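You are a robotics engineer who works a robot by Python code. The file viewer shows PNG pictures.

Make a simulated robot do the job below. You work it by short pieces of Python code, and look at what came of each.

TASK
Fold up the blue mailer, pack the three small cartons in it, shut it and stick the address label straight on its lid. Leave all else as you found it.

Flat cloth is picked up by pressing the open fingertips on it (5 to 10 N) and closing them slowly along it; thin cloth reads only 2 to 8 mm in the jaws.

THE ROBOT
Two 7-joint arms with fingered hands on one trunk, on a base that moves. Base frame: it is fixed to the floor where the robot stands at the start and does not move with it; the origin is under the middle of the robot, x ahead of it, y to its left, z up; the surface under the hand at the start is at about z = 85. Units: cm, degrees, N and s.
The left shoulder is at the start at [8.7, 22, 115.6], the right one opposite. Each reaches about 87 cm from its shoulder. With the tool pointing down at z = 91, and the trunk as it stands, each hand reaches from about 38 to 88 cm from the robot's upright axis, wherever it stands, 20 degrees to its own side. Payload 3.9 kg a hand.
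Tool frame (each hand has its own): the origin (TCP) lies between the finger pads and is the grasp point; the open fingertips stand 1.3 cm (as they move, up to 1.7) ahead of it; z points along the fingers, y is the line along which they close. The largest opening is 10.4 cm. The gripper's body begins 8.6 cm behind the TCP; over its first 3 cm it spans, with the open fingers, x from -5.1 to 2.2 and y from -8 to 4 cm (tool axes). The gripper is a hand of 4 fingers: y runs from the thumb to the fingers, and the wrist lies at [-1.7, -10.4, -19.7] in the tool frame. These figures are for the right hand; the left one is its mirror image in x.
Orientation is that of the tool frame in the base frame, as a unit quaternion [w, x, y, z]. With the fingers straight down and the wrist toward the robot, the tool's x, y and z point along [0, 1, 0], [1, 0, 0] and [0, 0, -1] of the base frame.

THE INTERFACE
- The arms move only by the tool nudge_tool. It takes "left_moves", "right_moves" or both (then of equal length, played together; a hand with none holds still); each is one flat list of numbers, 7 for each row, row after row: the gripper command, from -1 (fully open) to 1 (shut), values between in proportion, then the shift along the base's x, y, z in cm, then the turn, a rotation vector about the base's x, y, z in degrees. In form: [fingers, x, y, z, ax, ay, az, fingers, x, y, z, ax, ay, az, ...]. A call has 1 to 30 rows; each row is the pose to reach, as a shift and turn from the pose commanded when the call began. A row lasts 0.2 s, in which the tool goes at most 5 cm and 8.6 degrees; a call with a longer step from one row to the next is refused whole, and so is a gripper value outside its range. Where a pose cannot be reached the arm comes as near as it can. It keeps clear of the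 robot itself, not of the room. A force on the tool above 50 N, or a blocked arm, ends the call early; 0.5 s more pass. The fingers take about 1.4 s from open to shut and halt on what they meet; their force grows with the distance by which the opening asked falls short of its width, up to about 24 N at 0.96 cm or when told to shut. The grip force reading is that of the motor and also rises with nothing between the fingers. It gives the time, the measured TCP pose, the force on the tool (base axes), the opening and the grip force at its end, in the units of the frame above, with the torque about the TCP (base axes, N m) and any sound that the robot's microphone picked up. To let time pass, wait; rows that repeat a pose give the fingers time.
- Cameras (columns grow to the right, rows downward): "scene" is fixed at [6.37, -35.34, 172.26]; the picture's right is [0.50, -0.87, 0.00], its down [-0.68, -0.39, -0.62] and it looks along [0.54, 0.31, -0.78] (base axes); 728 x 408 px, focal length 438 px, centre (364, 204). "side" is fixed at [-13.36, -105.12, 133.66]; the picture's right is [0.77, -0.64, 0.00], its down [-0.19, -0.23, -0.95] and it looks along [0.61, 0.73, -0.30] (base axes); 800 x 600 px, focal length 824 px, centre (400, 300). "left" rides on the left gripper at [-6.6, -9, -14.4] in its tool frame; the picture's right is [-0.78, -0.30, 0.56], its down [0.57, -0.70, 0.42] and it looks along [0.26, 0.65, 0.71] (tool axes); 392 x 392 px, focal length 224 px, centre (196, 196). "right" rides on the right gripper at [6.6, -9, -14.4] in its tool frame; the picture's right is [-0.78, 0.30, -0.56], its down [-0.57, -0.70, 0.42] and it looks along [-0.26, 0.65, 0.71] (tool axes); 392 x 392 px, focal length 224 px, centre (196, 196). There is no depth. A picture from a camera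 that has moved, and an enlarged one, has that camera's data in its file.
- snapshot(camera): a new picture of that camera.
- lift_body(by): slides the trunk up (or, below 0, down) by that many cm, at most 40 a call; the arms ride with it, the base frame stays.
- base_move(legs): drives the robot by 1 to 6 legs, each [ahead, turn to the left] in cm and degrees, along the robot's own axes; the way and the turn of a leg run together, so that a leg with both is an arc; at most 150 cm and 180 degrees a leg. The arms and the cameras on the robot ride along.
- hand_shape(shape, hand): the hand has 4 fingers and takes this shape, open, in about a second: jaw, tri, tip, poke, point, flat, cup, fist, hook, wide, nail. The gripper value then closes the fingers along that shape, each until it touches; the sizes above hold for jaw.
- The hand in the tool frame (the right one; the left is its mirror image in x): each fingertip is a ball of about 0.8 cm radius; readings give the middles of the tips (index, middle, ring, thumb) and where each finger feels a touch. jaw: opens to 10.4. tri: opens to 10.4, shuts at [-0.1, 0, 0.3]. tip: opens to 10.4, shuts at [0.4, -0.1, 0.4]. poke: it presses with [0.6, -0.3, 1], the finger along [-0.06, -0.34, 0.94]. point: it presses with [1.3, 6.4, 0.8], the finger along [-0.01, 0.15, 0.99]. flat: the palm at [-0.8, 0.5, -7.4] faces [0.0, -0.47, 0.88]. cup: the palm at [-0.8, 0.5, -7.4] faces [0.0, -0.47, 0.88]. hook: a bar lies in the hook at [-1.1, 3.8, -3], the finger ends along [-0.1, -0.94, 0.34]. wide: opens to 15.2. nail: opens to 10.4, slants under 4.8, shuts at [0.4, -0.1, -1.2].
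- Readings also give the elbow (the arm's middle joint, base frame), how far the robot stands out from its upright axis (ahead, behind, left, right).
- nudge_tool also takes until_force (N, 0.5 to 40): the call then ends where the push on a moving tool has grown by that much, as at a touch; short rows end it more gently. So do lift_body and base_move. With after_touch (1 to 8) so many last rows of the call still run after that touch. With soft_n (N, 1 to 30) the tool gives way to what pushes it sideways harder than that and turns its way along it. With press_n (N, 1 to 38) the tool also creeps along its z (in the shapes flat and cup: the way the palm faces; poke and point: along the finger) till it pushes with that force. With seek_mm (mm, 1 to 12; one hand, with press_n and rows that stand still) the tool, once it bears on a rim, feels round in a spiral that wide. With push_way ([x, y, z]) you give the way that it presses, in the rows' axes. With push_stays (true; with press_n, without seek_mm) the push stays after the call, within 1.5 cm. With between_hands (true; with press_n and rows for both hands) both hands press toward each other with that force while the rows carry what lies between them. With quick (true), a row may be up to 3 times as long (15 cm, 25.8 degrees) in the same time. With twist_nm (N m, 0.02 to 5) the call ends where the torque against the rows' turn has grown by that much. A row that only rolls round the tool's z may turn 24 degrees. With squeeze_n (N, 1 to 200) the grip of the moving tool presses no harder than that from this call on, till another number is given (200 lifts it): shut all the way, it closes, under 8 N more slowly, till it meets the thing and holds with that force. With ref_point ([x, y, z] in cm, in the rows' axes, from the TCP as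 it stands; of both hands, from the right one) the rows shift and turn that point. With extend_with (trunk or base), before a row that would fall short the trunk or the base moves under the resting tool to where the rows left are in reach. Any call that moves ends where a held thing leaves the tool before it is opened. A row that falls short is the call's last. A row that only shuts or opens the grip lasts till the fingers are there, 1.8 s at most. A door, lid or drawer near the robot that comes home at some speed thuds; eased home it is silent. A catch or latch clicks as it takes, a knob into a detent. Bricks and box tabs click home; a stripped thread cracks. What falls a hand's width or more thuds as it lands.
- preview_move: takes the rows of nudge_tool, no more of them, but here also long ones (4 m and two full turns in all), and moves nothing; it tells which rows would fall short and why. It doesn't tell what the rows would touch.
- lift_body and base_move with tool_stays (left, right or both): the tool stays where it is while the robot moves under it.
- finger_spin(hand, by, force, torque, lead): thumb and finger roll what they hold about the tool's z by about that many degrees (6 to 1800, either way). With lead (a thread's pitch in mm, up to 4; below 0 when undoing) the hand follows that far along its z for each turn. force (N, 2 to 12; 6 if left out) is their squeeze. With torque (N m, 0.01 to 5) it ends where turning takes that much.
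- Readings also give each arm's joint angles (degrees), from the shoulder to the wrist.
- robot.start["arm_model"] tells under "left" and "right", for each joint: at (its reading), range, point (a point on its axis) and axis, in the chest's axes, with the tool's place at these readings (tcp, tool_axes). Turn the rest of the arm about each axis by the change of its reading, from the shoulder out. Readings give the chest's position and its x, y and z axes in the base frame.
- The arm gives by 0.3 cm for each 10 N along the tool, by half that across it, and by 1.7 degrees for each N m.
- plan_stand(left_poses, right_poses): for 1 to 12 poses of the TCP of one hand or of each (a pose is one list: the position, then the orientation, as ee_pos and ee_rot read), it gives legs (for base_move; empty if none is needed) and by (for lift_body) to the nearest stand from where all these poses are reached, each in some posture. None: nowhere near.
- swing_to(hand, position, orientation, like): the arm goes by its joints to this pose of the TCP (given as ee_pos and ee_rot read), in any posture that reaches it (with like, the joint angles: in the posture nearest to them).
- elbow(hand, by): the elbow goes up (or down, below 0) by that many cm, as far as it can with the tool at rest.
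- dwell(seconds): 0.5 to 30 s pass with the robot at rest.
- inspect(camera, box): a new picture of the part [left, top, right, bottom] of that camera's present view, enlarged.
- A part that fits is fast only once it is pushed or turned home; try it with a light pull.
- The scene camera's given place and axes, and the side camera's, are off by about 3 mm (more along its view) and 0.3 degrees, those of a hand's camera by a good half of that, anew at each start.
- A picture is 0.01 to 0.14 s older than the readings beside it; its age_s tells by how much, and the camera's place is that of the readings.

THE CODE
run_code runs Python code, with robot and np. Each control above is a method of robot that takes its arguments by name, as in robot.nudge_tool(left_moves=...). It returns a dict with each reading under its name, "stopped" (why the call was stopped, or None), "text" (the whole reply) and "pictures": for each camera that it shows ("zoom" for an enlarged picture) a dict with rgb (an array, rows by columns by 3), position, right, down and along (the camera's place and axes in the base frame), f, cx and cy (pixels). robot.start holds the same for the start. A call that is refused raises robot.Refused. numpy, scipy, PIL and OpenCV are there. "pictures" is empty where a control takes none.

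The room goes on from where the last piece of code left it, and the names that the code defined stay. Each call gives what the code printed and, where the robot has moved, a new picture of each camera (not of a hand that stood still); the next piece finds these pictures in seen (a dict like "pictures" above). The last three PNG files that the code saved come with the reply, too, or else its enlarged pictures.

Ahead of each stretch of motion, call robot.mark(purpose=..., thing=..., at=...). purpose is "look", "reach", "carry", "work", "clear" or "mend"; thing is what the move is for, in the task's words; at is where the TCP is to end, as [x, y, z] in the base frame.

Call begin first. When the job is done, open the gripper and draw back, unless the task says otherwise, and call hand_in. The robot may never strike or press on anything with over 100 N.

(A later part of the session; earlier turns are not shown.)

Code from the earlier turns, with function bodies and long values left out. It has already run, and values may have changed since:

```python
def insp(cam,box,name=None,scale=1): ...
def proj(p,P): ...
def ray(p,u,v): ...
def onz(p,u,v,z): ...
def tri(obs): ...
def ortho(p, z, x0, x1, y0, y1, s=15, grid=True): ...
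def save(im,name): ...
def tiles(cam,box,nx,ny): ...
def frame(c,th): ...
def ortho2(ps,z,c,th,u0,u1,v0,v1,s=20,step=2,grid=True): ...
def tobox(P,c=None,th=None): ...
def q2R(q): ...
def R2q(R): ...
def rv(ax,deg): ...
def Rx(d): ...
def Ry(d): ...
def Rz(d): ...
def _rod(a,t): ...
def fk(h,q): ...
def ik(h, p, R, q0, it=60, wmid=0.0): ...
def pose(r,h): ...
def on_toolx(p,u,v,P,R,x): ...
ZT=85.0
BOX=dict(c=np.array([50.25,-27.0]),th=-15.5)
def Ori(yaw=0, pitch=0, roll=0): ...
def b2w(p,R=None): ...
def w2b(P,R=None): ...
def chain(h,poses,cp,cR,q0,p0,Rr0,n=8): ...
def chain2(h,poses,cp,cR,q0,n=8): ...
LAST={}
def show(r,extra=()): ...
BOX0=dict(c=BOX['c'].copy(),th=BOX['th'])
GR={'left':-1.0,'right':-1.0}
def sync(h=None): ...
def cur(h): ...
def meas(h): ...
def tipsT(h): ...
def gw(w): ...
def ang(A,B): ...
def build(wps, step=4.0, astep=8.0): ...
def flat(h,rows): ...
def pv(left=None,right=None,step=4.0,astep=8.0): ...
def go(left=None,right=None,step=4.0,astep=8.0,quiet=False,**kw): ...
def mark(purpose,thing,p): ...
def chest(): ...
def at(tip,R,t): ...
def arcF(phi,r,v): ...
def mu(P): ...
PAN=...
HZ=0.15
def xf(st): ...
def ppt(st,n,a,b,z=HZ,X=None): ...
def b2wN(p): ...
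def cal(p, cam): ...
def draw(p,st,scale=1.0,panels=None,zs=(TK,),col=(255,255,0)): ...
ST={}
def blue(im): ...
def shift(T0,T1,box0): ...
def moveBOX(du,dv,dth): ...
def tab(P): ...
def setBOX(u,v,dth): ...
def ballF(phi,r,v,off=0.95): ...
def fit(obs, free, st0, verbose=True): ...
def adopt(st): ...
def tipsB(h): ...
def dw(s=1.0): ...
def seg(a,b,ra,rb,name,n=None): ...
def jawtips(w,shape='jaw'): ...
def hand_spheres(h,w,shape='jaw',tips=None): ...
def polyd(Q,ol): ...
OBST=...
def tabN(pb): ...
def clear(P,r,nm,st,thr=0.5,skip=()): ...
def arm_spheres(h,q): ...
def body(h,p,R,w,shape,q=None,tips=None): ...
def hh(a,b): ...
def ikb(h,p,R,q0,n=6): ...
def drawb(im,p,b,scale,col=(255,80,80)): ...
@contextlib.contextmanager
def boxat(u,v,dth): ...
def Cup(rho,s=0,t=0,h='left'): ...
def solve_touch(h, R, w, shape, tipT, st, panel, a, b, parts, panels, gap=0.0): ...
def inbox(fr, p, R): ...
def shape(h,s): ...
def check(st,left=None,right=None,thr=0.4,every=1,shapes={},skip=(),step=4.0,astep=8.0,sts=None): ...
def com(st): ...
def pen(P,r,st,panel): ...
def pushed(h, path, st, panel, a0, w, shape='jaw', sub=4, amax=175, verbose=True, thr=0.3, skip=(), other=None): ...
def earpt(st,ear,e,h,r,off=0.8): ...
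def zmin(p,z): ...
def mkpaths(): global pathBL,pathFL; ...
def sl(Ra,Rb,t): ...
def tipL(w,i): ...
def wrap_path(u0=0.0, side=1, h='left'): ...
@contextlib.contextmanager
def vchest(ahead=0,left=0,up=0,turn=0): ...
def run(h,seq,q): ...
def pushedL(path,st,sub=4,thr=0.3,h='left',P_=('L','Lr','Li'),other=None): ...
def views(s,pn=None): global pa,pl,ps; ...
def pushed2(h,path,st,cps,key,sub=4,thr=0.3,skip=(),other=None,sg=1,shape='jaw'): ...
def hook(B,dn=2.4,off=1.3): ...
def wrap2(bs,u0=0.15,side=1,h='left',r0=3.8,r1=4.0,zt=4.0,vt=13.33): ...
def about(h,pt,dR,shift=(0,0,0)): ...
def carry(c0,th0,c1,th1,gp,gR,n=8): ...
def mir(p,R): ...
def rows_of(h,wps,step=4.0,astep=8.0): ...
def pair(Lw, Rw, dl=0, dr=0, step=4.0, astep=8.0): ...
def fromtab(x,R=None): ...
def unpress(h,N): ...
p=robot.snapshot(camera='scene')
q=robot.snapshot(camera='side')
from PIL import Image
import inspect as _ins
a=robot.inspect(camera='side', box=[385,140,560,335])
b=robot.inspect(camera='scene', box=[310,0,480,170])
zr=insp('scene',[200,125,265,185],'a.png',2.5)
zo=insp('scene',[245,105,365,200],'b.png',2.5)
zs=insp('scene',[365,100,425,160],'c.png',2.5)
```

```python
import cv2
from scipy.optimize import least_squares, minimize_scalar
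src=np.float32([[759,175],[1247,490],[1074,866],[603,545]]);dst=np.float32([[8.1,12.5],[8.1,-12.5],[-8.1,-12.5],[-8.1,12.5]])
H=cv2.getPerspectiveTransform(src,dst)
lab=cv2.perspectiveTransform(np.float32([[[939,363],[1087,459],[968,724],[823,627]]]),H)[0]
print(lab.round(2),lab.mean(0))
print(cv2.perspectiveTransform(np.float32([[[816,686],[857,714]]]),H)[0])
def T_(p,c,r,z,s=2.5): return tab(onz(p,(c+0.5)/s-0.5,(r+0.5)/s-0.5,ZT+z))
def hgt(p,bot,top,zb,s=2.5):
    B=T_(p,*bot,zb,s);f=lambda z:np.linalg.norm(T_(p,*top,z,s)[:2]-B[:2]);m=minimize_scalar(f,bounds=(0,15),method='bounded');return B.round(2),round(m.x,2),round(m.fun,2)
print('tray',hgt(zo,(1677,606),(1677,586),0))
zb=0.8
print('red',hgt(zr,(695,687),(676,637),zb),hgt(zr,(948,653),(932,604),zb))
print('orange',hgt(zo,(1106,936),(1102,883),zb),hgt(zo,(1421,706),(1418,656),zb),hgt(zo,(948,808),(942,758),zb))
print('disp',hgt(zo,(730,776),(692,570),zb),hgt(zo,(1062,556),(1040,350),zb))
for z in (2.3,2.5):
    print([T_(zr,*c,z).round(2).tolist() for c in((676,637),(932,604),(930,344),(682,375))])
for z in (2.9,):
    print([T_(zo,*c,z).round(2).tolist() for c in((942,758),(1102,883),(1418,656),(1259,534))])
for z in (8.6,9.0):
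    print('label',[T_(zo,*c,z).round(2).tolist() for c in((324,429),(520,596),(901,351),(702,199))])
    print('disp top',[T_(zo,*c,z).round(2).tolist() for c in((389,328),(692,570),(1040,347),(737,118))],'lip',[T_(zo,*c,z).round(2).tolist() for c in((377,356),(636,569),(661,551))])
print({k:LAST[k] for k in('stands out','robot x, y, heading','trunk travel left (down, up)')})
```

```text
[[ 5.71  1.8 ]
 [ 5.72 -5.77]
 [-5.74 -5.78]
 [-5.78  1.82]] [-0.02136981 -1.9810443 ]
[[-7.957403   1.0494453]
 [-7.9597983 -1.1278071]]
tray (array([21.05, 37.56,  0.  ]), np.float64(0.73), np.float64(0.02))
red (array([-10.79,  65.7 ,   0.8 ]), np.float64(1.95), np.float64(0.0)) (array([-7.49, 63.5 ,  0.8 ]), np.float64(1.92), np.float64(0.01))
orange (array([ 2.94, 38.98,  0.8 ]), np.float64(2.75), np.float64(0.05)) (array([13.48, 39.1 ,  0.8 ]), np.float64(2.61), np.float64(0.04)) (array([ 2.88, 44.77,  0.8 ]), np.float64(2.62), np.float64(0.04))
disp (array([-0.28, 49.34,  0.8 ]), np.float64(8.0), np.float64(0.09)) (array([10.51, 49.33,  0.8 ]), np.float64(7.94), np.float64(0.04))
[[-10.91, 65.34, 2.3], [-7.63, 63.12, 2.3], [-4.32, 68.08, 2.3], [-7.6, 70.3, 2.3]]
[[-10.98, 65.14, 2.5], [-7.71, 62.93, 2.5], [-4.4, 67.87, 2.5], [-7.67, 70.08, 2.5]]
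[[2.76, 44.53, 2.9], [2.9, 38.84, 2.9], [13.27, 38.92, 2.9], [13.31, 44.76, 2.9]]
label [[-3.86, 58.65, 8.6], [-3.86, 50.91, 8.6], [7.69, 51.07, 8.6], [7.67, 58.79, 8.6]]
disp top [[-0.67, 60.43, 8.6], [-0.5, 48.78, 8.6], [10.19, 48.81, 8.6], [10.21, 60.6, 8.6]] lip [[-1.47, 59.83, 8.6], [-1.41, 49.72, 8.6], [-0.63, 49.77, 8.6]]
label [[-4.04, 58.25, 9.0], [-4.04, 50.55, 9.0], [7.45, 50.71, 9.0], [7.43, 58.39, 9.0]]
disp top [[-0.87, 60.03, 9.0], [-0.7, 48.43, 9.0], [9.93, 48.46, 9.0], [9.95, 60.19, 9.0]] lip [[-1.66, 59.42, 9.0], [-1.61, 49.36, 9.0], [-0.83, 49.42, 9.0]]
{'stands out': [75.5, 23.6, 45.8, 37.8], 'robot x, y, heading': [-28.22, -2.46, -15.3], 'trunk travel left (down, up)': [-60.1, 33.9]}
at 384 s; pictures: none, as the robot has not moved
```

```python
ST.update(R=90,Rr=88,Ri=91,FR=90,BR=90,B=86,F=86,DR=0,T=0)
OBST['red']=([-10.8,63.5,0],[-4.1,70.7,1.9]);OBST['orange']=([2.9,39.0,0],[13.5,45,2.65]);OBST['tray']=([-20.2,37.5,0],[21,73,0.73]);OBST['disp']=([-0.6,48.6,0],[10.3,60.4,8.8]);OBST['label']=([-4,50.6,8.7],[7.5,58.5,8.95])
def frameR(z,y):
    z=np.array(z,float);z/=np.linalg.norm(z);y=np.array(y,float);y-=z*(y@z);y/=np.linalg.norm(y);return np.c_[np.cross(y,z),y,z]
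def flapR(beta,gam,h='right'):
    R=Rz(-beta)@frameR([0,np.cos(np.radians(gam)),-np.sin(np.radians(gam))],[1,0,0])
    return R if h=='right' else mir(np.zeros(3),R)[1]
TIPC=np.array([0.4,-0.1,0.4])
def flap_pose(st,h,beta,gam,a=11,b=5):
    sg=-1 if h=='right' else 1
    P=ppt(st,'DR' if h=='right' else 'DL',15.35+a,sg*(11.3+b));R=flapR(beta,gam,h)
    return at(P,R,TIPC*[-sg,1,1]),R
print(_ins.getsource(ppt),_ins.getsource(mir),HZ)
QL=np.array(LAST['left_joint angles']);QR=np.array(LAST['right_joint angles']);print(QL.round(),QR.round())
def tipsTip(w,h):
    t=jawtips(w).copy();t[0][0]=0.5+0.07*w;t[3][0]=0.3;t[1]=[-1.15,-0.3,-4.6];t[2]=[-3.5,-0.3,-4.6]
    return t*([-1,1,1] if h=='left' else 1)
for A,TB in((14,(-3,6,0)),(16,(-2,5,0))):
  print('=====',A,TB)
  with boxat(*TB),vchest(ahead=A):
    q={'left':QL.copy(),'right':QR.copy()}
    for nm,p,R in(('green',(-14.3,46.6,2.1),Ori(-4.5)),('orange',(8.2,42,2.1),Ori(-90)),('orange+',(8.2,42,2.1),Ori(90)),('red',(-7.47,67.1,2.0),Ori(-33.7)),('label',(-3.3,54.6,9),Ori(0,62))):
        P,Q=fromtab(np.array(p),R);qq,ep,er=ikb('left',P,Q,QL);print(nm,qq.round(),round(ep,1),round(er,1),clear(*body('left',P,Q,7,'jaw',qq),ST,1.0,skip=('tray','table')))
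    for ph,be,th in((0,10,0),(20,38,0),(45,56,0),(70,64,0),(97,68,0),(97,68,20),(97,68,45)):
        st=dict(ST,DL=ph,DR=ph,lid=th,T=60);bs={}
        for h in q:
            p,R=flap_pose(st,h,be,25);q[h],ep,er=ikb(h,p,R,q[h]);bs[h]=body(h,p,R,0.3,'tip',q[h],tipsTip(0.3,h))
            print(ph,th,h,p.round(1),q[h].round(),round(ep,1),clear(*bs[h],st,0.8))
        print('   ',hh(bs['left'],bs['right']))
```

```text
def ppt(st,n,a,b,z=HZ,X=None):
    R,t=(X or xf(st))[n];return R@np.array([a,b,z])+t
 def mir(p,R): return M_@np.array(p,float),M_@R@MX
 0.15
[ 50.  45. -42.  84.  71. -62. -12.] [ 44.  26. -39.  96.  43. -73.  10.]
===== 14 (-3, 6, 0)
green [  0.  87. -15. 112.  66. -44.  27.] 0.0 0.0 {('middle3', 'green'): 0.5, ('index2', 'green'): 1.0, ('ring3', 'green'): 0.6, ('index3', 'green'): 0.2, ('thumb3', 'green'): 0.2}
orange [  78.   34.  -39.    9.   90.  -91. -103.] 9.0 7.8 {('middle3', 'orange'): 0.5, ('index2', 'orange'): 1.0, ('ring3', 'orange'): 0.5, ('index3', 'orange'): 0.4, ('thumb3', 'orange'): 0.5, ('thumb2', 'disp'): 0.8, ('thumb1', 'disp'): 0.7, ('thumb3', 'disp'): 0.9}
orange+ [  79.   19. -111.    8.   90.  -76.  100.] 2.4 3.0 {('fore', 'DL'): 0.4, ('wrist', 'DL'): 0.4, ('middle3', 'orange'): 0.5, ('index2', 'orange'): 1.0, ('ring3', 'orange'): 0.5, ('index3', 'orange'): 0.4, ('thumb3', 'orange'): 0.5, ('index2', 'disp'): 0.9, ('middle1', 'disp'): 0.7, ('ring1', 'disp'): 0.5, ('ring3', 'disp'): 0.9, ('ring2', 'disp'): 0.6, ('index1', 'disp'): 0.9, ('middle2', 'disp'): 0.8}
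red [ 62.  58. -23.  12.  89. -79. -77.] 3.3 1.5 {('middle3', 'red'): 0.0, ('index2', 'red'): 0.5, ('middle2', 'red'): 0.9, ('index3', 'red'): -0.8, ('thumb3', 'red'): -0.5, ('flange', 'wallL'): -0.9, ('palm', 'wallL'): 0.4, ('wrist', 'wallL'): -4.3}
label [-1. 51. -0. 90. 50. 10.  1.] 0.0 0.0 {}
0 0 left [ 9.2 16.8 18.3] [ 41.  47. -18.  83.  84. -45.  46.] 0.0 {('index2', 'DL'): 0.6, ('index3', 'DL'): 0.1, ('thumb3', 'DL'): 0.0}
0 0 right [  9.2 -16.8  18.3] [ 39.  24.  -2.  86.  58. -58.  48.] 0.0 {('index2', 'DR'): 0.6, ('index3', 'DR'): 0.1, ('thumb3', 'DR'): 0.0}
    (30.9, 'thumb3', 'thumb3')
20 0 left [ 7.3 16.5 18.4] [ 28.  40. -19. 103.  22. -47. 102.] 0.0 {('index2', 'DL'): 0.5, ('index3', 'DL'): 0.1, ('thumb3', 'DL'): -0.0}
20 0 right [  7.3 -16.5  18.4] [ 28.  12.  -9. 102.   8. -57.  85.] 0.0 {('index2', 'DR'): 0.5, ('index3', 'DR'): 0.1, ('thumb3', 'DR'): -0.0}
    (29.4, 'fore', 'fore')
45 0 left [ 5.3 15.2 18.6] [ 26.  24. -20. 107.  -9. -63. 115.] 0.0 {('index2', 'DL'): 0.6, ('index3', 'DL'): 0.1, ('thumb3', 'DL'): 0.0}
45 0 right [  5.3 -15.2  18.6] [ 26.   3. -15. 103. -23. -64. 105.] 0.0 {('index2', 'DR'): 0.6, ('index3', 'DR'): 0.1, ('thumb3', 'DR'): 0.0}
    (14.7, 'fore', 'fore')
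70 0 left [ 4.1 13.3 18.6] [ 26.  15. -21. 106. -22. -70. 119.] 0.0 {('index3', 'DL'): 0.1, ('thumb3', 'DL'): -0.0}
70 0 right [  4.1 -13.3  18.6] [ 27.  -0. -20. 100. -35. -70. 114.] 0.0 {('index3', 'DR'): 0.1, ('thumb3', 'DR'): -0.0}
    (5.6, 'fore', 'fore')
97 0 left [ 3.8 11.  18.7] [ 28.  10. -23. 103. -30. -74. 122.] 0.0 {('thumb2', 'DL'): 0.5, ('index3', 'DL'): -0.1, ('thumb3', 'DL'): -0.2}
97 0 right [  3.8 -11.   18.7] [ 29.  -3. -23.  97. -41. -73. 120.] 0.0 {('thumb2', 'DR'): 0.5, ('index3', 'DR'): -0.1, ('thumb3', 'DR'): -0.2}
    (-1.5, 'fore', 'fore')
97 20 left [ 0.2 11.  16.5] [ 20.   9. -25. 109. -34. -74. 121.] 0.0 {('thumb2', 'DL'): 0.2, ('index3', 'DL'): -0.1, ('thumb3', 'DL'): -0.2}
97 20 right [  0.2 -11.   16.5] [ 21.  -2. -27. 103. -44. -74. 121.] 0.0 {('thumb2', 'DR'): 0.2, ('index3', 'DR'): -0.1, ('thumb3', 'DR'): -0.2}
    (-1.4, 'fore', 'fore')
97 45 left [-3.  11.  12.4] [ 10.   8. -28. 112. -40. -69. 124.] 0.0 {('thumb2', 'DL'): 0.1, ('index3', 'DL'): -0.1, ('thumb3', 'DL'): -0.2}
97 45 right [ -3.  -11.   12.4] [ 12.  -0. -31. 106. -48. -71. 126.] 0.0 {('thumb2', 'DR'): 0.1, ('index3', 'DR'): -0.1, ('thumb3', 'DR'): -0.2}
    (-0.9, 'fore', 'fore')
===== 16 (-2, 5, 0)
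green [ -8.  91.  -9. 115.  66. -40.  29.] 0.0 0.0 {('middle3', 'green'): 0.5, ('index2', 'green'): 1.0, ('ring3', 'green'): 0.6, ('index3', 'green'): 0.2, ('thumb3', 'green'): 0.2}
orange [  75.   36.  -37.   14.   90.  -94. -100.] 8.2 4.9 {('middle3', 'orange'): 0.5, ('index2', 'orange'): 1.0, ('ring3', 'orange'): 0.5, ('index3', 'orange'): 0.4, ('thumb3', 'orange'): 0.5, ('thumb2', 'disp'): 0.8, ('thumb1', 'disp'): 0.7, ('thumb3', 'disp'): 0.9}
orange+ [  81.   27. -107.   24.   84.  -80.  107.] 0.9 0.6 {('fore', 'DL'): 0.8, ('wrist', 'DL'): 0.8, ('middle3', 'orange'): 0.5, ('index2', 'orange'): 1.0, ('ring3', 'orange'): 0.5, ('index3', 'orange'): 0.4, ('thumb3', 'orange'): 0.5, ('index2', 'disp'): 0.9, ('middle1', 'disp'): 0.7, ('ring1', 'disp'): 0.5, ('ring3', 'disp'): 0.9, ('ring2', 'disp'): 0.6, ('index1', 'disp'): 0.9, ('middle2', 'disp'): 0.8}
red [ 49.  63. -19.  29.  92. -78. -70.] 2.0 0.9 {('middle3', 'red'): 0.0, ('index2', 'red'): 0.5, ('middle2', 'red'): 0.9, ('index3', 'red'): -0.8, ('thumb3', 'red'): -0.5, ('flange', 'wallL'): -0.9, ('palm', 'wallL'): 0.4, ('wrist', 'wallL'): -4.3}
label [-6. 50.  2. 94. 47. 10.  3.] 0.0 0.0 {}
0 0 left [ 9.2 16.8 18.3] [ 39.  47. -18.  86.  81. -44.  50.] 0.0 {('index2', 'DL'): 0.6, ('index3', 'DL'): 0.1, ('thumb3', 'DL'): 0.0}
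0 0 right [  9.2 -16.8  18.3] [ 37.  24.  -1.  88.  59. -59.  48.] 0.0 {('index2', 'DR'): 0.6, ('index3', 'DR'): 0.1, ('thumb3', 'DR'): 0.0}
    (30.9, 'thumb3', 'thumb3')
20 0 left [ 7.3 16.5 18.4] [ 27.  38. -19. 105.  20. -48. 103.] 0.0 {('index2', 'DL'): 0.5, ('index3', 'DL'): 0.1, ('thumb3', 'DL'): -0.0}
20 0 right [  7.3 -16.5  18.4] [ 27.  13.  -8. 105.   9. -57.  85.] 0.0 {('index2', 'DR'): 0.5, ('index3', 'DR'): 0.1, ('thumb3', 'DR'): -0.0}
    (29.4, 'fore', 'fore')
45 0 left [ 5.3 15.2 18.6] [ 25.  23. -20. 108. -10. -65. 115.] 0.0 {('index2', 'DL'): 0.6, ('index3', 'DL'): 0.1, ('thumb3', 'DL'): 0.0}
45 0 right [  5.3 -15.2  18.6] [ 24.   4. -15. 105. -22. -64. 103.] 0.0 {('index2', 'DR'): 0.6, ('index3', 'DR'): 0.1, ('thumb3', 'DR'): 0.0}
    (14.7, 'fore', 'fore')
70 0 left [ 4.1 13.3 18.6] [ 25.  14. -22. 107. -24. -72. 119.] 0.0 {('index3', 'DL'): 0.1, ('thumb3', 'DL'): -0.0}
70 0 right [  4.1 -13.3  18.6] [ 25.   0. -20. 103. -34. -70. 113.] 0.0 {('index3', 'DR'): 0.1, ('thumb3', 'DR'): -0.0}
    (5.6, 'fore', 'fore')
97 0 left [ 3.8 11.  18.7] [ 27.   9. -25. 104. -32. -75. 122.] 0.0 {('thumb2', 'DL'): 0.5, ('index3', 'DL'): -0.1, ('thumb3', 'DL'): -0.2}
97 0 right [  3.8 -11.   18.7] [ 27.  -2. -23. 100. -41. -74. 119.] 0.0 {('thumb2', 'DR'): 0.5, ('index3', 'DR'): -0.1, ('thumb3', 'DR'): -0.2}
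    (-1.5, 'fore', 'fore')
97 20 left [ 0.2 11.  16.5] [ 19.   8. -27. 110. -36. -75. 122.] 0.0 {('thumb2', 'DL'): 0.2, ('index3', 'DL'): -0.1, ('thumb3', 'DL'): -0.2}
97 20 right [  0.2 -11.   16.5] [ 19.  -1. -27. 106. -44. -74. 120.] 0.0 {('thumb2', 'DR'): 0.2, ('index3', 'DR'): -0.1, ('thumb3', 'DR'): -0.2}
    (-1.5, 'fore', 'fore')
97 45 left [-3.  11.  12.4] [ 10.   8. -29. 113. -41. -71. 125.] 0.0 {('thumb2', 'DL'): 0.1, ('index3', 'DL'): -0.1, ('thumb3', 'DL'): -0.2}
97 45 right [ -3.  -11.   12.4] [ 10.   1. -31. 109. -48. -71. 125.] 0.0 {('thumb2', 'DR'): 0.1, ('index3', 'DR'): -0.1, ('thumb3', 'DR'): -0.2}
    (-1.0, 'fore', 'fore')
at 384 s; pictures: none, as the robot has not moved
```

```python
def flapR2(beta,gam,h='right'):
    R=Rz(-beta)@frameR([0,np.cos(np.radians(gam)),-np.sin(np.radians(gam))],[-1,0,0])
    return R if h=='right' else mir(np.zeros(3),R)[1]
def flap_pose2(st,h,beta,gam,a=10,b=5):
    sg=-1 if h=='right' else 1
    P=ppt(st,'DR' if h=='right' else 'DL',15.35+a,sg*(11.3+b));R=flapR2(beta,gam,h)
    return at(P,R,TIPC*[-sg,1,1]),R
for A,up,TB in((22,0,(-3,4,0)),(22,10,(-3,4,0))):
  print('=====',A,up,TB)
  with boxat(*TB),vchest(ahead=A,up=up):
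    q={'left':QL.copy(),'right':QR.copy()}
    for nm,p,R in(('green',(-14.3,46.6,2.1),Ori(-4.5)),('orange',(8.2,42,2.1),Ori(-90)),('orange t',(8.2,42,2.1),Ry(-12)@Ori(-90)),('orange+',(8.2,42,2.1),Ori(90)),('red',(-7.47,67.1,2.0),Ori(56.3)),('label',(-3.3,54.6,9),Ori(0,62))):
        P,Q=fromtab(np.array(p),R);qq,ep,er=ikb('left',P,Q,QL);print(nm,qq.round(),round(ep,1),round(er,1),clear(*body('left',P,Q,7,'jaw',qq),ST,1.0,skip=('tray','table','green','orange','red')))
    for h in q:
        q[h]=ikb(h,np.array([0,-12 if h=='right' else 12,15]),Ori(90 if h=='right' else -90),q[h])[0];print(q[h].round())
    for ph,be,th in((0,20,0),(20,42,0),(45,62,0),(70,80,0),(97,97,0),(97,97,20),(97,97,42)):
        st=dict(ST,DL=ph,DR=ph,lid=th,T=60);bs={}
        for h in q:
            p,R=flap_pose2(st,h,be,25);q[h],ep,er=ikb(h,p,R,q[h]);bs[h]=body(h,p,R,0.3,'tip',q[h],tipsTip(0.3,h))
            print(ph,th,h,p.round(1),q[h].round(),round(ep,1),{k:v for k,v in clear(*bs[h],st,1.0).items() if k[0] not in('index3','thumb3')})
```

```text
===== 22 0 (-3, 4, 0)
green [-35.  84.  16. 124.  62. -43.  27.] 0.0 0.0 {}
orange [  73.   39.  -35.   15.   91.  -97. -102.] 3.6 2.2 {('thumb2', 'disp'): 0.8, ('thumb1', 'disp'): 0.7, ('thumb3', 'disp'): 0.9}
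orange t [  67.   42.  -29.   23.   92.  -89. -106.] 0.2 0.3 {('thumb2', 'disp'): 0.8, ('thumb1', 'disp'): 0.7, ('thumb3', 'disp'): 0.9}
orange+ [  55.   36.  -40.   57.   23. -103.  106.] 0.0 0.0 {('fore', 'DL'): 0.8, ('wrist', 'DL'): 0.8, ('index2', 'disp'): 0.9, ('middle1', 'disp'): 0.7, ('ring1', 'disp'): 0.5, ('ring3', 'disp'): 0.9, ('ring2', 'disp'): 0.6, ('index1', 'disp'): 0.9, ('middle2', 'disp'): 0.8}
red [  7.  80. -17.  89.  45. -64.  71.] 0.0 0.0 {('ring1', 'wallL'): 0.8, ('ring2', 'wallL'): 0.8}
label [-18.  49.   9. 103.  43.  11.   7.] 0.0 0.0 {}
[ 56.  53. -33.  96. 102. -86. -41.]
[ 55.  48. -30.  97.  97. -88. -38.]
0 0 left [ 9.  16.4 18. ] [  71.   37.  -20.   33.  118. -112. -158.] 1.1 {('middle3', 'DL'): 1.0, ('thumb2', 'DL'): 0.5, ('middle2', 'DL'): 1.0}
0 0 right [  9.  -16.4  18. ] [  67.   36.  -16.   41.  116. -112. -154.] 0.2 {('middle3', 'DR'): 1.0, ('thumb2', 'DR'): 0.5, ('middle2', 'DR'): 1.0}
20 0 left [ 7.3 16.1 18.2] [  43.   48.  -11.   82.  119.  -84. -133.] 0.0 {('thumb2', 'DL'): 0.4}
20 0 right [  7.3 -16.1  18.2] [  42.   45.  -10.   85.  116.  -84. -130.] 0.0 {('thumb2', 'DR'): 0.4}
45 0 left [ 5.4 14.8 18.3] [  29.   56.  -11.  109.  107.  -57. -112.] 0.0 {('middle3', 'DL'): 0.9, ('thumb2', 'DL'): 0.6, ('middle2', 'DL'): 0.9}
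45 0 right [  5.4 -14.8  18.3] [  28.   52.  -10.  111.  101.  -58. -108.] 0.0 {('middle3', 'DR'): 0.9, ('thumb2', 'DR'): 0.6, ('middle2', 'DR'): 0.9}
70 0 left [ 4.3 12.9 18.4] [ 25.  63. -21. 125.  73. -37. -74.] 0.0 {('middle3', 'DL'): 0.8, ('thumb2', 'DL'): 0.7, ('middle2', 'DL'): 0.8}
70 0 right [  4.3 -12.9  18.4] [ 24.  56. -20. 126.  66. -42. -72.] 0.0 {('middle3', 'DR'): 0.8, ('thumb2', 'DR'): 0.7, ('middle2', 'DR'): 0.8}
97 0 left [ 4.  10.6 18.4] [ 25.  48. -28. 129.  29. -50. -43.] 0.0 {('middle3', 'DL'): 0.6, ('index2', 'DL'): 0.9, ('thumb2', 'DL'): 1.0, ('middle2', 'DL'): 0.6}
97 0 right [  4.  -10.6  18.4] [ 25.  42. -28. 128.  25. -54. -44.] 0.0 {('middle3', 'DR'): 0.6, ('index2', 'DR'): 0.9, ('thumb2', 'DR'): 1.0, ('middle2', 'DR'): 0.6}
97 20 left [ 0.8 10.6 16.3] [ 18.  49. -28. 134.  24. -49. -41.] 0.0 {('middle3', 'DL'): 0.3, ('index2', 'DL'): 0.9, ('thumb2', 'DL'): 0.9, ('middle2', 'DL'): 0.3, ('ring1', 'T'): 0.9, ('palm', 'T'): 0.9}
97 20 right [  0.8 -10.6  16.3] [ 19.  43. -29. 134.  20. -53. -43.] 0.0 {('middle3', 'DR'): 0.3, ('index2', 'DR'): 0.9, ('thumb2', 'DR'): 0.9, ('middle2', 'DR'): 0.3, ('ring1', 'T'): 0.9, ('palm', 'T'): 0.9}
97 42 left [-1.8 10.6 12.9] [ 10.  48. -30. 137.  17. -46. -41.] 0.0 {('middle3', 'DL'): 0.4, ('index2', 'DL'): 1.0, ('ring3', 'DL'): 0.7, ('ring2', 'DL'): 0.7, ('thumb2', 'DL'): 0.8, ('middle2', 'DL'): 0.4, ('middle1', 'T'): 0.6, ('ring3', 'T'): 0.3, ('ring1', 'T'): -1.0, ('ring2', 'T'): 1.0, ('palm', 'T'): -0.9}
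97 42 right [ -1.8 -10.6  12.9] [ 11.  42. -31. 136.  14. -49. -43.] 0.0 {('middle3', 'DR'): 0.4, ('index2', 'DR'): 1.0, ('ring3', 'DR'): 0.7, ('ring2', 'DR'): 0.7, ('thumb2', 'DR'): 0.8, ('middle2', 'DR'): 0.4, ('middle1', 'T'): 0.6, ('ring3', 'T'): 0.3, ('ring1', 'T'): -1.0, ('ring2', 'T'): 1.0, ('palm', 'T'): -0.9}
===== 22 10 (-3, 4, 0)
green [-21.  83. -12. 116.  46. -31.  35.] 0.0 0.0 {}
orange [  65.   35.  -35.   15.   91.  -89. -106.] 5.4 2.8 {('thumb2', 'disp'): 0.8, ('thumb1', 'disp'): 0.7, ('thumb3', 'disp'): 0.9}
orange t [  59.   38.  -29.   24.   91.  -82. -111.] 2.2 1.2 {('thumb2', 'disp'): 0.8, ('thumb1', 'disp'): 0.7, ('thumb3', 'disp'): 0.9}
orange+ [ 52.  27. -41.  41.  18. -90. 108.] 0.0 0.0 {('fore', 'DL'): 0.9, ('wrist', 'DL'): 0.9, ('index2', 'disp'): 0.9, ('middle1', 'disp'): 0.7, ('ring1', 'disp'): 0.5, ('ring3', 'disp'): 0.9, ('ring2', 'disp'): 0.6, ('index1', 'disp'): 0.9, ('middle2', 'disp'): 0.8}
red [  8.  67. -21.  79.  34. -57.  71.] 0.0 0.0 {('ring1', 'wallL'): 0.8, ('ring2', 'wallL'): 0.8}
label [-14.  50.  -6.  89.  47.  27.   3.] 0.0 0.0 {}
[ 48.  51. -38.  95.  96. -78. -47.]
[ 45.  44. -32.  96.  89. -83. -45.]
0 0 left [ 9.  16.4 18. ] [  73.   27.   -6.   12.   93. -112. -169.] 0.6 {('middle3', 'DL'): 1.0, ('thumb2', 'DL'): 0.5, ('middle2', 'DL'): 1.0}
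0 0 right [  9.  -16.4  18. ] [  68.   27.   -9.   22.   98. -112. -169.] 0.6 {('middle3', 'DR'): 1.0, ('thumb2', 'DR'): 0.5, ('middle2', 'DR'): 1.0}
20 0 left [ 7.3 16.1 18.2] [ 167.   -4.   -2.    5.   95.  -91. -169.] 91.6 {('thumb2', 'DL'): 0.4}
20 0 right [  7.3 -16.1  18.2] [  34.   34.   -4.   80.  104.  -88. -139.] 0.0 {('thumb2', 'DR'): 0.4}
45 0 left [ 5.4 14.8 18.3] [ 167.   -8.   -1.    5.  161. -112. -169.] 99.1 {('middle3', 'DL'): 0.9, ('thumb2', 'DL'): 0.6, ('middle2', 'DL'): 0.9}
45 0 right [  5.4 -14.8  18.3] [  19.   35.   -6.  106.   90.  -65. -119.] 0.0 {('middle3', 'DR'): 0.9, ('thumb2', 'DR'): 0.6, ('middle2', 'DR'): 0.9}
70 0 left [ 4.3 12.9 18.4] [ 167.   -8.   -2.    5.  161. -112. -169.] 97.4 {('middle3', 'DL'): 0.8, ('thumb2', 'DL'): 0.7, ('middle2', 'DL'): 0.8}
70 0 right [  4.3 -12.9  18.4] [ 11.  33. -14. 120.  59. -49. -92.] 0.0 {('middle3', 'DR'): 0.8, ('thumb2', 'DR'): 0.7, ('middle2', 'DR'): 0.8}
97 0 left [ 4.  10.6 18.4] [ 167.   -8.   -2.    5.  161. -112. -169.] 96.2 {('middle3', 'DL'): 0.6, ('index2', 'DL'): 0.9, ('thumb2', 'DL'): 1.0, ('middle2', 'DL'): 0.6}
97 0 right [  4.  -10.6  18.4] [  9.  19. -23. 122.  19. -50. -70.] 0.0 {('middle3', 'DR'): 0.6, ('index2', 'DR'): 0.9, ('thumb2', 'DR'): 1.0, ('middle2', 'DR'): 0.6}
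97 20 left [ 0.8 10.6 16.3] [ 167.   -8.   -2.    5.  161. -112. -169.] 95.5 {('middle3', 'DL'): 0.3, ('index2', 'DL'): 0.9, ('thumb2', 'DL'): 0.9, ('middle2', 'DL'): 0.3, ('ring1', 'T'): 0.9, ('palm', 'T'): 0.9}
97 20 right [  0.8 -10.6  16.3] [  2.  19. -25. 126.  16. -48. -70.] 0.0 {('middle3', 'DR'): 0.3, ('index2', 'DR'): 0.9, ('thumb2', 'DR'): 0.9, ('middle2', 'DR'): 0.3, ('ring1', 'T'): 0.9, ('palm', 'T'): 0.9}
97 42 left [-1.8 10.6 12.9] [ 167.   -7.   -1.    5.  161. -112. -169.] 96.2 {('middle3', 'DL'): 0.4, ('index2', 'DL'): 1.0, ('ring3', 'DL'): 0.7, ('ring2', 'DL'): 0.7, ('thumb2', 'DL'): 0.8, ('middle2', 'DL'): 0.4, ('middle1', 'T'): 0.6, ('ring3', 'T'): 0.3, ('ring1', 'T'): -1.0, ('ring2', 'T'): 1.0, ('palm', 'T'): -0.9}
97 42 right [ -1.8 -10.6  12.9] [ -5.  19. -27. 127.  13. -43. -72.] 0.0 {('middle3', 'DR'): 0.4, ('index2', 'DR'): 1.0, ('ring3', 'DR'): 0.7, ('ring2', 'DR'): 0.7, ('thumb2', 'DR'): 0.8, ('middle2', 'DR'): 0.4, ('middle1', 'T'): 0.6, ('ring3', 'T'): 0.3, ('ring1', 'T'): -1.0, ('ring2', 'T'): 1.0, ('palm', 'T'): -0.9}
at 384 s; pictures: none, as the robot has not moved
```

```python
def tuck_pose(st,rot,tilt=25,s=5.2,v=8.0):
    P=ppt(st,'T',30.85+s,v);R=Ry(-rot)@Rx(-tilt)@Ori(0)
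    return at(P,R,TIPC*[-1,1,1]),R
A,TB=22,(-3,4,0)
with boxat(*TB),vchest(ahead=A):
    qr=ikb('right',np.array([-1.1,-12.2,3.4]),Ori(90),QR)[0];RB=body('right',np.array([-1.1,-12.2,3.4]),Ori(90),0.8,'jaw',qr);print('hold',qr.round())
    for nm,p,R,w in(('orange',(-0.6,5.4,1.7),Ry(-14)@Ori(-90),7),('green',(0,-3.7,1.7),Ori(0),6.8),('red',(0,4.9,3.6),Ori(0),7.2)):
        qq,ep,er=ikb('left',np.array(p),R,QL);b=body('left',np.array(p),R,w,'jaw',qq);print(nm,qq.round(),round(ep,1),clear(*b,ST,1.2,skip=('base','table')),hh(b,RB))
    q=QL.copy()
    for T_a,lid,rot in((0,0,12),(30,0,45),(60,-3,70),(90,-6,85),(120,-9,92),(135,-10,98)):
        st=dict(ST,T=T_a,lid=lid);p,R=tuck_pose(st,rot);q,ep,er=ikb('left',p,R,q);b=body('left',p,R,0.3,'tip',q,tipsTip(0.3,'left'))
        print('T',T_a,p.round(1),q.round(),round(ep,1),{k:v for k,v in clear(*b,st,1.5).items() if k[1]!='T'},hh(b,RB))
    q={'left':QL.copy(),'right':QR.copy()}
    for gam in (25,15):
      for ph,be,th in((0,10,0),(45,52,0),(93,60,0),(93,60,20),(90,60,44)):
        st=dict(ST,DL=ph,DR=ph,lid=th,T=60);bs={}
        for h in q:
            p,R=flap_pose(st,h,be,gam);q[h],ep,er=ikb(h,p,R,q[h]);bs[h]=body(h,p,R,0.3,'tip',q[h],tipsTip(0.3,h))
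            print(ph,th,h,p.round(1),q[h].round(),round(ep,1),{k:v for k,v in clear(*bs[h],st,1.0).items() if k[0] not in('index3','thumb3')})
        print('   ',hh(bs['left'],bs['right']))
    P,Q=np.array([-5,-2,9.8]),Ori(0,60);qq,ep,er=ikb('left',P,Q,QL);print('label place',qq.round(),ep,clear(*body('left',P,Q,0.1,'jaw',qq),dict(ST,DL=90,DR=90,T=90,lid=94),1.5))
```

```text
hold [ 41.  44. -31.  98.  87. -82. -45.]
orange [ 44.  49. -45. 108.  78. -62. -41.] 0.0 {('thumb2', 'FL'): 0.7, ('thumb1', 'FL'): 0.6, ('thumb3', 'FL'): 0.8, ('thumb2', 'L'): 1.1, ('thumb1', 'L'): 0.9, ('thumb3', 'L'): 1.1, ('thumb2', 'Lr'): 0.7, ('thumb1', 'Lr'): 0.6, ('thumb2', 'Li'): 0.4, ('thumb1', 'Li'): 0.2, ('thumb3', 'Li'): 0.4} (7.2, 'ring1', 'ring1')
green [ 48.  25. -58. 102.  19. -89.  71.] 0.0 {} (2.2, 'index1', 'ring1')
red [ 42.  38. -52. 113.  24. -87.  66.] 0.0 {} (9.5, 'camera', 'palm')
T 0 [10.   8.5 28.4] [ 58.  49. -30. 105.  52. -72.  60.] 0.0 {} (23.1, 'thumb3', 'palm')
T 30 [ 7.2  8.5 27.9] [ 34.  49. -29. 121.   9. -46.  69.] 0.0 {} (21.9, 'thumb3', 'palm')
T 60 [ 6.1  8.5 26.2] [ 15.  25. -21. 113. -35. -15.  71.] 0.0 {} (20.5, 'camera', 'palm')
T 90 [ 5.9  8.5 23.8] [  8.  -3.  -8. 103. -46.  17.  53.] 0.0 {('fore', 'F'): 0.2, ('wrist', 'F'): 0.2, ('fore', 'FL'): 0.4, ('wrist', 'FL'): 0.4, ('fore', 'L'): 0.3, ('wrist', 'L'): 0.3, ('fore', 'Lr'): 0.5, ('wrist', 'Lr'): 0.5, ('fore', 'Li'): 0.8, ('wrist', 'Li'): 0.8} (17.3, 'camera', 'index1')
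T 120 [ 6.8  8.5 21.2] [  9.  -6.  -5.  95. -35.  30.  37.] 0.0 {('fore', 'F'): -2.9, ('camera', 'F'): 1.0, ('wrist', 'F'): -2.9, ('fore', 'FL'): -2.9, ('wrist', 'FL'): -2.9, ('fore', 'L'): -2.6, ('wrist', 'L'): -2.6, ('fore', 'Lr'): -2.2, ('wrist', 'Lr'): -2.2, ('fore', 'Li'): -2.0, ('wrist', 'Li'): -2.0, ('fore', 'table'): 0.5} (16.0, 'camera', 'index1')
T 135 [ 7.6  8.5 20. ] [ 11.  -4.  -6.  88. -25.  38.  26.] 0.0 {('fore', 'base'): 0.2, ('wrist', 'base'): 0.2, ('fore', 'F'): -3.9, ('bracket', 'F'): -0.1, ('camera', 'F'): -1.8, ('wrist', 'F'): -3.9, ('fore', 'FL'): -4.0, ('camera', 'FL'): 0.8, ('wrist', 'FL'): -4.0, ('fore', 'L'): -4.1, ('camera', 'L'): 1.1, ('wrist', 'L'): -4.1, ('fore', 'Lr'): -2.0, ('bracket', 'Lr'): 1.4, ('camera', 'Lr'): 0.5, ('wrist', 'Lr'): -2.0, ('fore', 'Li'): -3.3, ('bracket', 'Li'): 1.4, ('camera', 'Li'): 0.4, ('wrist', 'Li'): -3.3, ('fore', 'table'): -1.2, ('wrist', 'table'): 0.5} (15.3, 'camera', 'index1')
0 0 left [ 9.2 16.8 18.3] [ 26.  52. -14. 106.  75. -42.  61.] 0.0 {('index2', 'DL'): 0.6}
0 0 right [  9.2 -16.8  18.3] [ 25.  25.   2. 106.  57. -63.  53.] 0.0 {('index2', 'DR'): 0.6}
    (30.9, 'thumb3', 'thumb3')
45 0 left [ 5.3 15.2 18.6] [ 15.  25. -21. 124.  -9. -68. 113.] 0.0 {('index2', 'DL'): 0.7}
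45 0 right [  5.3 -15.2  18.6] [ 13.   6. -17. 122. -17. -68.  98.] 0.0 {('index2', 'DR'): 0.7}
    (17.3, 'fore', 'fore')
93 0 left [ 3.8 11.4 18.7] [ 16.  14. -28. 122. -27. -76. 116.] 0.0 {('thumb2', 'DL'): 0.4}
93 0 right [  3.8 -11.4  18.7] [ 14.   1. -25. 119. -35. -73. 108.] 0.0 {('thumb2', 'DR'): 0.4}
    (4.3, 'fore', 'fore')
93 20 left [ 0.2 11.4 16.5] [  7.  11. -30. 126. -33. -73. 115.] 0.0 {('thumb2', 'DL'): 0.2}
93 20 right [  0.2 -11.4  16.5] [  6.   2. -30. 124. -39. -72. 110.] 0.0 {('thumb2', 'DR'): 0.2}
    (4.3, 'fore', 'fore')
90 44 left [-2.8 11.7 12.6] [ -4.  11. -32. 128. -39. -66. 117.] 0.0 {('thumb2', 'DL'): -0.0}
90 44 right [ -2.8 -11.7  12.6] [ -4.   5. -34. 127. -43. -66. 115.] 0.0 {('thumb2', 'DR'): -0.0}
    (5.2, 'fore', 'fore')
0 0 left [ 9.2 16.8 18.2] [ 24.  54. -15. 105.  86. -32.  57.] 0.0 {('index2', 'DL'): 0.6}
0 0 right [  9.2 -16.8  18.2] [ 22.  47. -12. 106.  77. -36.  60.] 0.0 {('index2', 'DR'): 0.6}
    (30.9, 'thumb3', 'thumb3')
45 0 left [ 5.4 15.2 18.5] [  8.  16. -18. 122. -17. -54. 112.] 0.0 {('index2', 'DL'): 0.7}
45 0 right [  5.4 -15.2  18.5] [  8.  10. -19. 121. -21. -54. 110.] 0.0 {('index2', 'DR'): 0.7}
    (18.3, 'fore', 'fore')
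93 0 left [ 3.9 11.4 18.6] [  8.   6. -25. 120. -36. -60. 119.] 0.0 {('thumb2', 'DL'): 0.5}
93 0 right [  3.9 -11.4  18.6] [  8.   1. -26. 118. -41. -59. 118.] 0.0 {('thumb2', 'DR'): 0.5}
    (5.2, 'fore', 'fore')
93 20 left [ 0.3 11.4 16.4] [ -0.   7. -29. 124. -41. -58. 121.] 0.0 {('thumb2', 'DL'): 0.3}
93 20 right [  0.3 -11.4  16.4] [ -1.   2. -30. 123. -45. -57. 120.] 0.0 {('thumb2', 'DR'): 0.3}
    (5.5, 'fore', 'fore')
90 44 left [-2.8 11.6 12.5] [-10.   8. -31. 125. -48. -50. 127.] 0.0 {('thumb2', 'DL'): -0.1}
90 44 right [ -2.8 -11.6  12.5] [-10.   4. -33. 124. -52. -51. 127.] 0.0 {('thumb2', 'DR'): -0.1}
    (6.9, 'fore', 'fore')
label place [ -1.  10. -47. 109. -84. -48.  81.] 0.00012272392402599947 {('thumb2', 'F'): 0.5, ('thumb1', 'F'): 1.4, ('thumb3', 'F'): 0.7, ('thumb2', 'lid'): 0.2, ('thumb3', 'lid'): 0.2, ('thumb2', 'T'): 0.3, ('thumb3', 'T'): 0.3}
at 384 s; pictures: none, as the robot has not moved
```

```python
pL,RL=cur('left');pR,RR=cur('right')
c0=tab(np.r_[BOX['c'],ZT])[:2];th0=BOX['th']-BOX0['th'];print(c0,th0)
g0=GR['left']
up=np.array([-7.8,2.85,12.0])
RO=Ry(-14)@Ori(-90)
pT,RT=fromtab(np.array([-15.0,41.9,14.0]),RO)
gp=np.array([-1.1,-12.2,3.45]);gR=Ori(90)
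Lw=[(np.array([-7.8,2.85,2.2]),RL,g0,1),(up,RL,g0,3),(up+(pT-up)*0.25+[0,0,2],sl(RL,RT,0.25),gw(7.1),3),(pT,RT,gw(7.1),7)]
cw=carry(c0,th0,np.array([-3,4.0]),1.5,gp,gR,10)
Rw=[(gp,gR,1.0,1),(gp,gR,1.0,4)]+[(p,R,1.0,1) for p,R in cw]
W=pair(Lw,Rw)
check(ST,**W,thr=0.3,skip=('R','Rr','Ri','FR','BR','base'))
pv(**W)
```

```text
[-11.17328712  10.79299364] -44.85832701985568
0.5 ('left', [-7.8, 2.8, 1.2], {('middle3', 'table'): -0.3, ('ring3', 'table'): 0.2, ('index3', 'table'): -0.2})
7.0 ('right', [3.0, -12.0, 3.5], {('flange', 'DR'): -0.8, ('palm', 'DR'): -0.3, ('wrist', 'DR'): -0.5})
7.5 ('right', [4.0, -11.9, 3.5], {('palm', 'lid'): -0.5, ('flange', 'DR'): -1.3, ('palm', 'DR'): -1.5, ('wrist', 'DR'): -1.6})
8.0 ('right', [5.0, -11.8, 3.5], {('ring3', 'B'): -0.5, ('ring1', 'B'): -0.1, ('ring2', 'B'): -0.3, ('ring1', 'lid'): -0.2, ('ring2', 'lid'): 0.3, ('palm', 'lid'): -1.5, ('flange', 'DR'): -1.0, ('palm', 'DR'): -1.5, ('wrist', 'DR'): -2.5})
8.5 ('right', [6.1, -11.7, 3.5], {('ring3', 'B'): -0.7, ('ring1', 'B'): -0.9, ('ring2', 'B'): -0.9, ('ring1', 'lid'): -1.0, ('ring2', 'lid'): -0.1, ('palm', 'lid'): -1.3, ('thumb1', 'DR'): 0.1, ('flange', 'DR'): -1.2, ('palm', 'DR'): -1.7, ('wrist', 'DR'): -2.7})
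9.0 ('right', [7.1, -11.5, 3.5], {('middle3', 'B'): -0.7, ('middle1', 'B'): 0.1, ('ring1', 'B'): -0.4, ('ring3', 'B'): 0.2, ('ring2', 'B'): -0.3, ('middle2', 'B'): -0.3, ('thumb3', 'B'): -0.1, ('ring1', 'lid'): -0.4, ('middle1', 'lid'): 0.2, ('palm', 'lid'): -1.4, ('ring2', 'lid'): 0.0, ('flange', 'DR'): -1.5, ('thumb1', 'DR'): -1.0, ('thumb2', 'DR'): -0.0, ('palm', 'DR'): -1.5, ('wrist', 'DR'): -2.0})
9.5 ('right', [8.1, -11.4, 3.5], {('middle3', 'B'): -0.7, ('middle1', 'B'): -0.7, ('thumb2', 'B'): 0.3, ('middle2', 'B'): -0.9, ('index3', 'B'): 0.1, ('thumb3', 'B'): -0.7, ('middle2', 'lid'): 0.1, ('middle1', 'lid'): -0.7, ('palm', 'lid'): -1.4, ('flange', 'DR'): -1.3, ('thumb1', 'DR'): -1.3, ('thumb2', 'DR'): -0.0, ('bracket', 'DR'): -0.8, ('palm', 'DR'): -1.7, ('wrist', 'DR'): -1.0})
10.0 ('right', [9.1, -11.2, 3.5], {('middle3', 'B'): 0.2, ('index2', 'B'): -0.4, ('middle1', 'B'): -0.6, ('index1', 'B'): 0.2, ('middle2', 'B'): -0.5, ('index3', 'B'): -0.8, ('middle2', 'lid'): 0.1, ('middle1', 'lid'): -0.8, ('palm', 'lid'): -1.0, ('index1', 'lid'): 0.3, ('flange', 'DR'): -0.1, ('thumb1', 'DR'): -0.2, ('bracket', 'DR'): 0.3, ('palm', 'DR'): -1.5, ('wrist', 'DR'): 0.2})
10.5 ('right', [10.1, -11.0, 3.5], {('index2', 'B'): -0.9, ('index3', 'B'): -0.6, ('index1', 'B'): -0.7, ('index2', 'lid'): -0.0, ('middle1', 'lid'): 0.0, ('palm', 'lid'): -1.4, ('index1', 'lid'): -0.6, ('palm', 'DR'): -1.0})
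11.0 ('right', [11.1, -10.7, 3.5], {('index2', 'B'): -0.5, ('index1', 'B'): -0.6, ('index2', 'lid'): -0.0, ('palm', 'lid'): -1.0, ('index1', 'lid'): -1.0, ('palm', 'DR'): -0.0})
11.5 ('right', [12.0, -10.5, 3.5], {('palm', 'lid'): -0.1, ('index1', 'lid'): -0.3})
12.5 ('right', 'IK', np.float64(1.4))
13.0 ('right', 'IK', np.float64(2.6))
13.5 ('right', 'IK', np.float64(3.7))
14.0 ('right', 'IK', np.float64(4.9))
14.5 ('right', 'IK', np.float64(5.9))
15.0 ('right', 'IK', np.float64(7.1))
end q {'left': [64, 57, -31, 50, 102, -93, -90], 'right': [75, 22, -42, 30, 91, -81, -76]}
15 rows: right hand would fall short: row 13, 14, 15 (row 13: the arm is stretched; short by 1.9 cm and 4.0 degrees; no clear posture reaches the last pose from here; it does with the base 20.0 cm ahead and 0.0 to the left; with extend_with the robot looks for a place from which the rows are in reach)
at 384 s; pictures: scene, side
```

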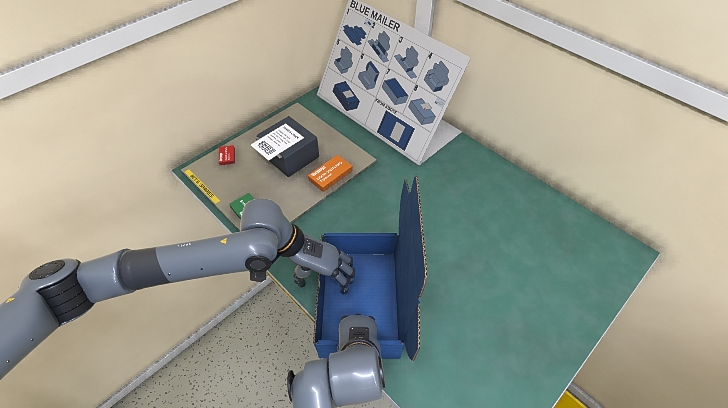

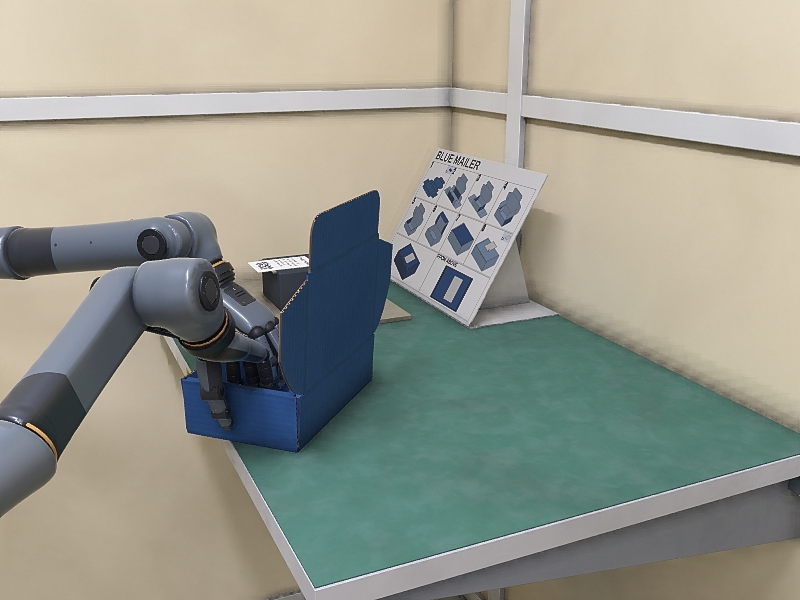

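```python
pT,RT=fromtab(np.array([-16.5,41.5,14.0]),RO)
Lw=[(np.array([-7.8,2.85,2.2]),RL,g0,1),(up,RL,g0,3),(up+(pT-up)*0.25+[0,0,2],sl(RL,RT,0.25),gw(7.1),3),(pT,RT,gw(7.1),7)]
W=pair(Lw,[(gp,gR,1.0,1)])
robot.mark(purpose='reach',thing='orange carton',at=[float(x) for x in np.round(b2w(fromtab(np.array([7.3,42,2.1]))),1)])
r=go(**W)
if not r['stopped']:
    r=robot.base_move(legs=[[22,0]],tool_stays='right');show(r);sync()
    print(r['robot x, y, heading'],tabN(meas('left')[0]))
```

```text
t 387.4 stopped: None
left p [-25.75  18.03  13.86] F [-0.7 -0.4  0.8] w 6.95 g 0.1 q [ 56  59 -23  61 100 -94 -85]
    tips [[-23.44, 14.41, 13.17], [-21.8, 15.72, 13.7], [-20.49, 17.28, 14.61], [-28.7, 21.21, 13.57]]
right p [ -0.98 -12.06   3.24] F [0.1 1.1 2.5] w 1.02 g 8.8 q [ 43  26 -39  97  44 -73  10]
    tips [[-1.79, -10.86, 2.87], [0.17, -10.78, 2.99], [2.16, -10.69, 3.29], [-0.98, -12.94, 3.08]]
  > right_touch : [[0.74, 0.62, 0.46], [-1.09, 0.66, 0.4], [-3.08, 0.69, 0.0], [-0.04, -0.31, 0.07]]
  > left joints allow a turn about the tool's z of : [30.0, -240.0]
  > right joints allow a turn about the tool's z of : [100.0, -90.0]
t 392.3 stopped: None
left p [-10.33  33.57  13.76] F [ 1.1 -0.6  0.6] w 6.95 g 0.1 q [ 56  59 -24  61  99 -94 -84]
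    tips [[-8.0, 29.97, 13.06], [-6.36, 31.29, 13.58], [-5.06, 32.86, 14.49], [-13.29, 36.73, 13.48]]
right p [ -0.96 -12.03   3.12] F [0.2 1.3 2.4] w 1.05 g 9.5 q [ 19  34 -48 140  24 -86  28]
    tips [[-1.77, -10.83, 2.76], [0.19, -10.75, 2.87], [2.12, -10.77, 3.11], [-0.96, -12.91, 2.96]]
  > right_touch : [[0.77, 0.68, 0.44], [-1.18, 0.68, 0.29], [-3.09, 0.72, -0.07], [0.09, -0.28, 0.14]]
[-6.89, -7.93, -15.1] [ 5.18735278 41.87288012 13.76      ]
at 392 s; pictures: scene, left, side
```

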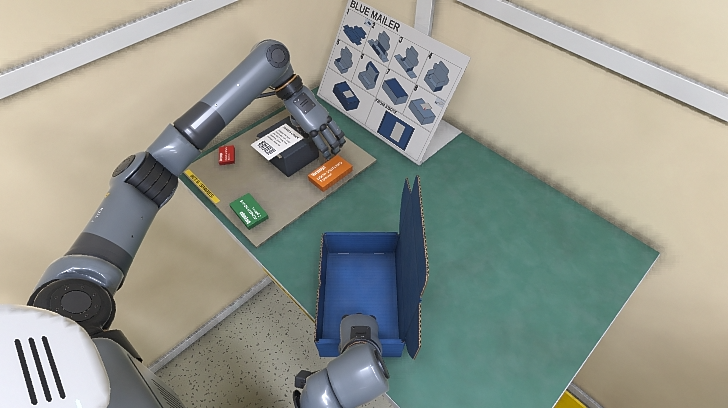

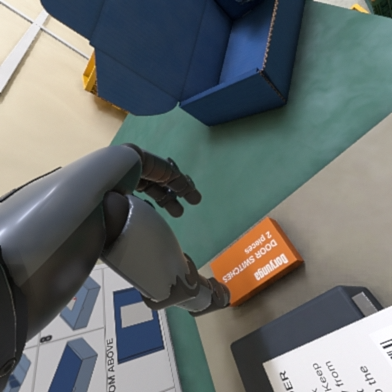

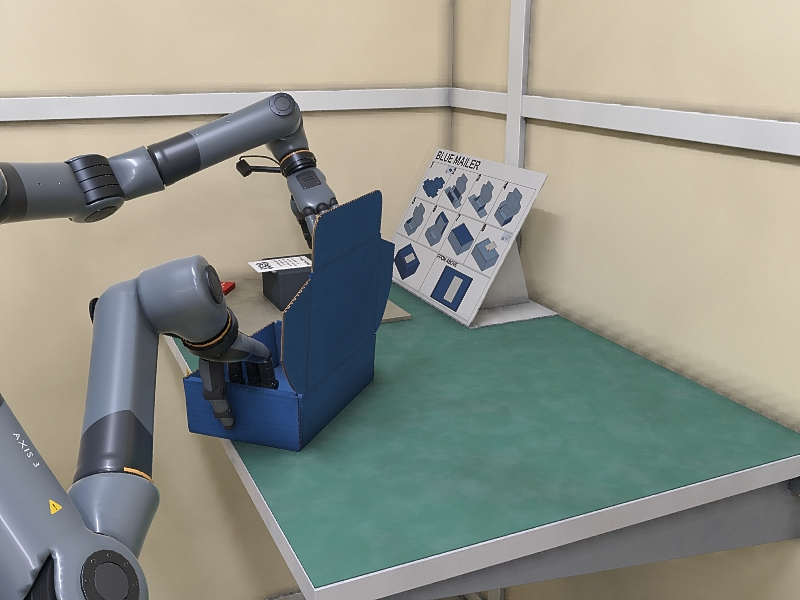

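```python
pl=insp('left',[190,190,392,392],'a.png',3)
zg=insp('scene',[220,185,280,235],'b.png',2)
for nm,P in(('orange',[(2.88,44.77,2.62),(2.98,39.05,2.65),(13.48,39.1,2.62),(13.48,45.0,2.62)]),('label',[(-3.95,50.73,8.8),(7.57,50.9,8.8)])):
    print(nm,[(proj(pl,b2w(fromtab(np.array(x))))*3+1).round().tolist() for x in P])
print([(proj(zg,b2w(fromtab(np.array([*x,2.1]))))*2+.5).round().tolist() for x in((-16.7,51.4),(-17.4,42.4),(-11.9,41.8),(-11.2,50.9))])
```

```text
orange [[652.0, 449.0], [472.0, 188.0], [126.0, 463.0], [227.0, 730.0]]
label [[1414.0, 618.0], [431.0, 1059.0]]
[[404.0, 310.0], [712.0, 681.0], [1041.0, 493.0], [722.0, 133.0]]
at 392 s; pictures: a.png, b.png
```

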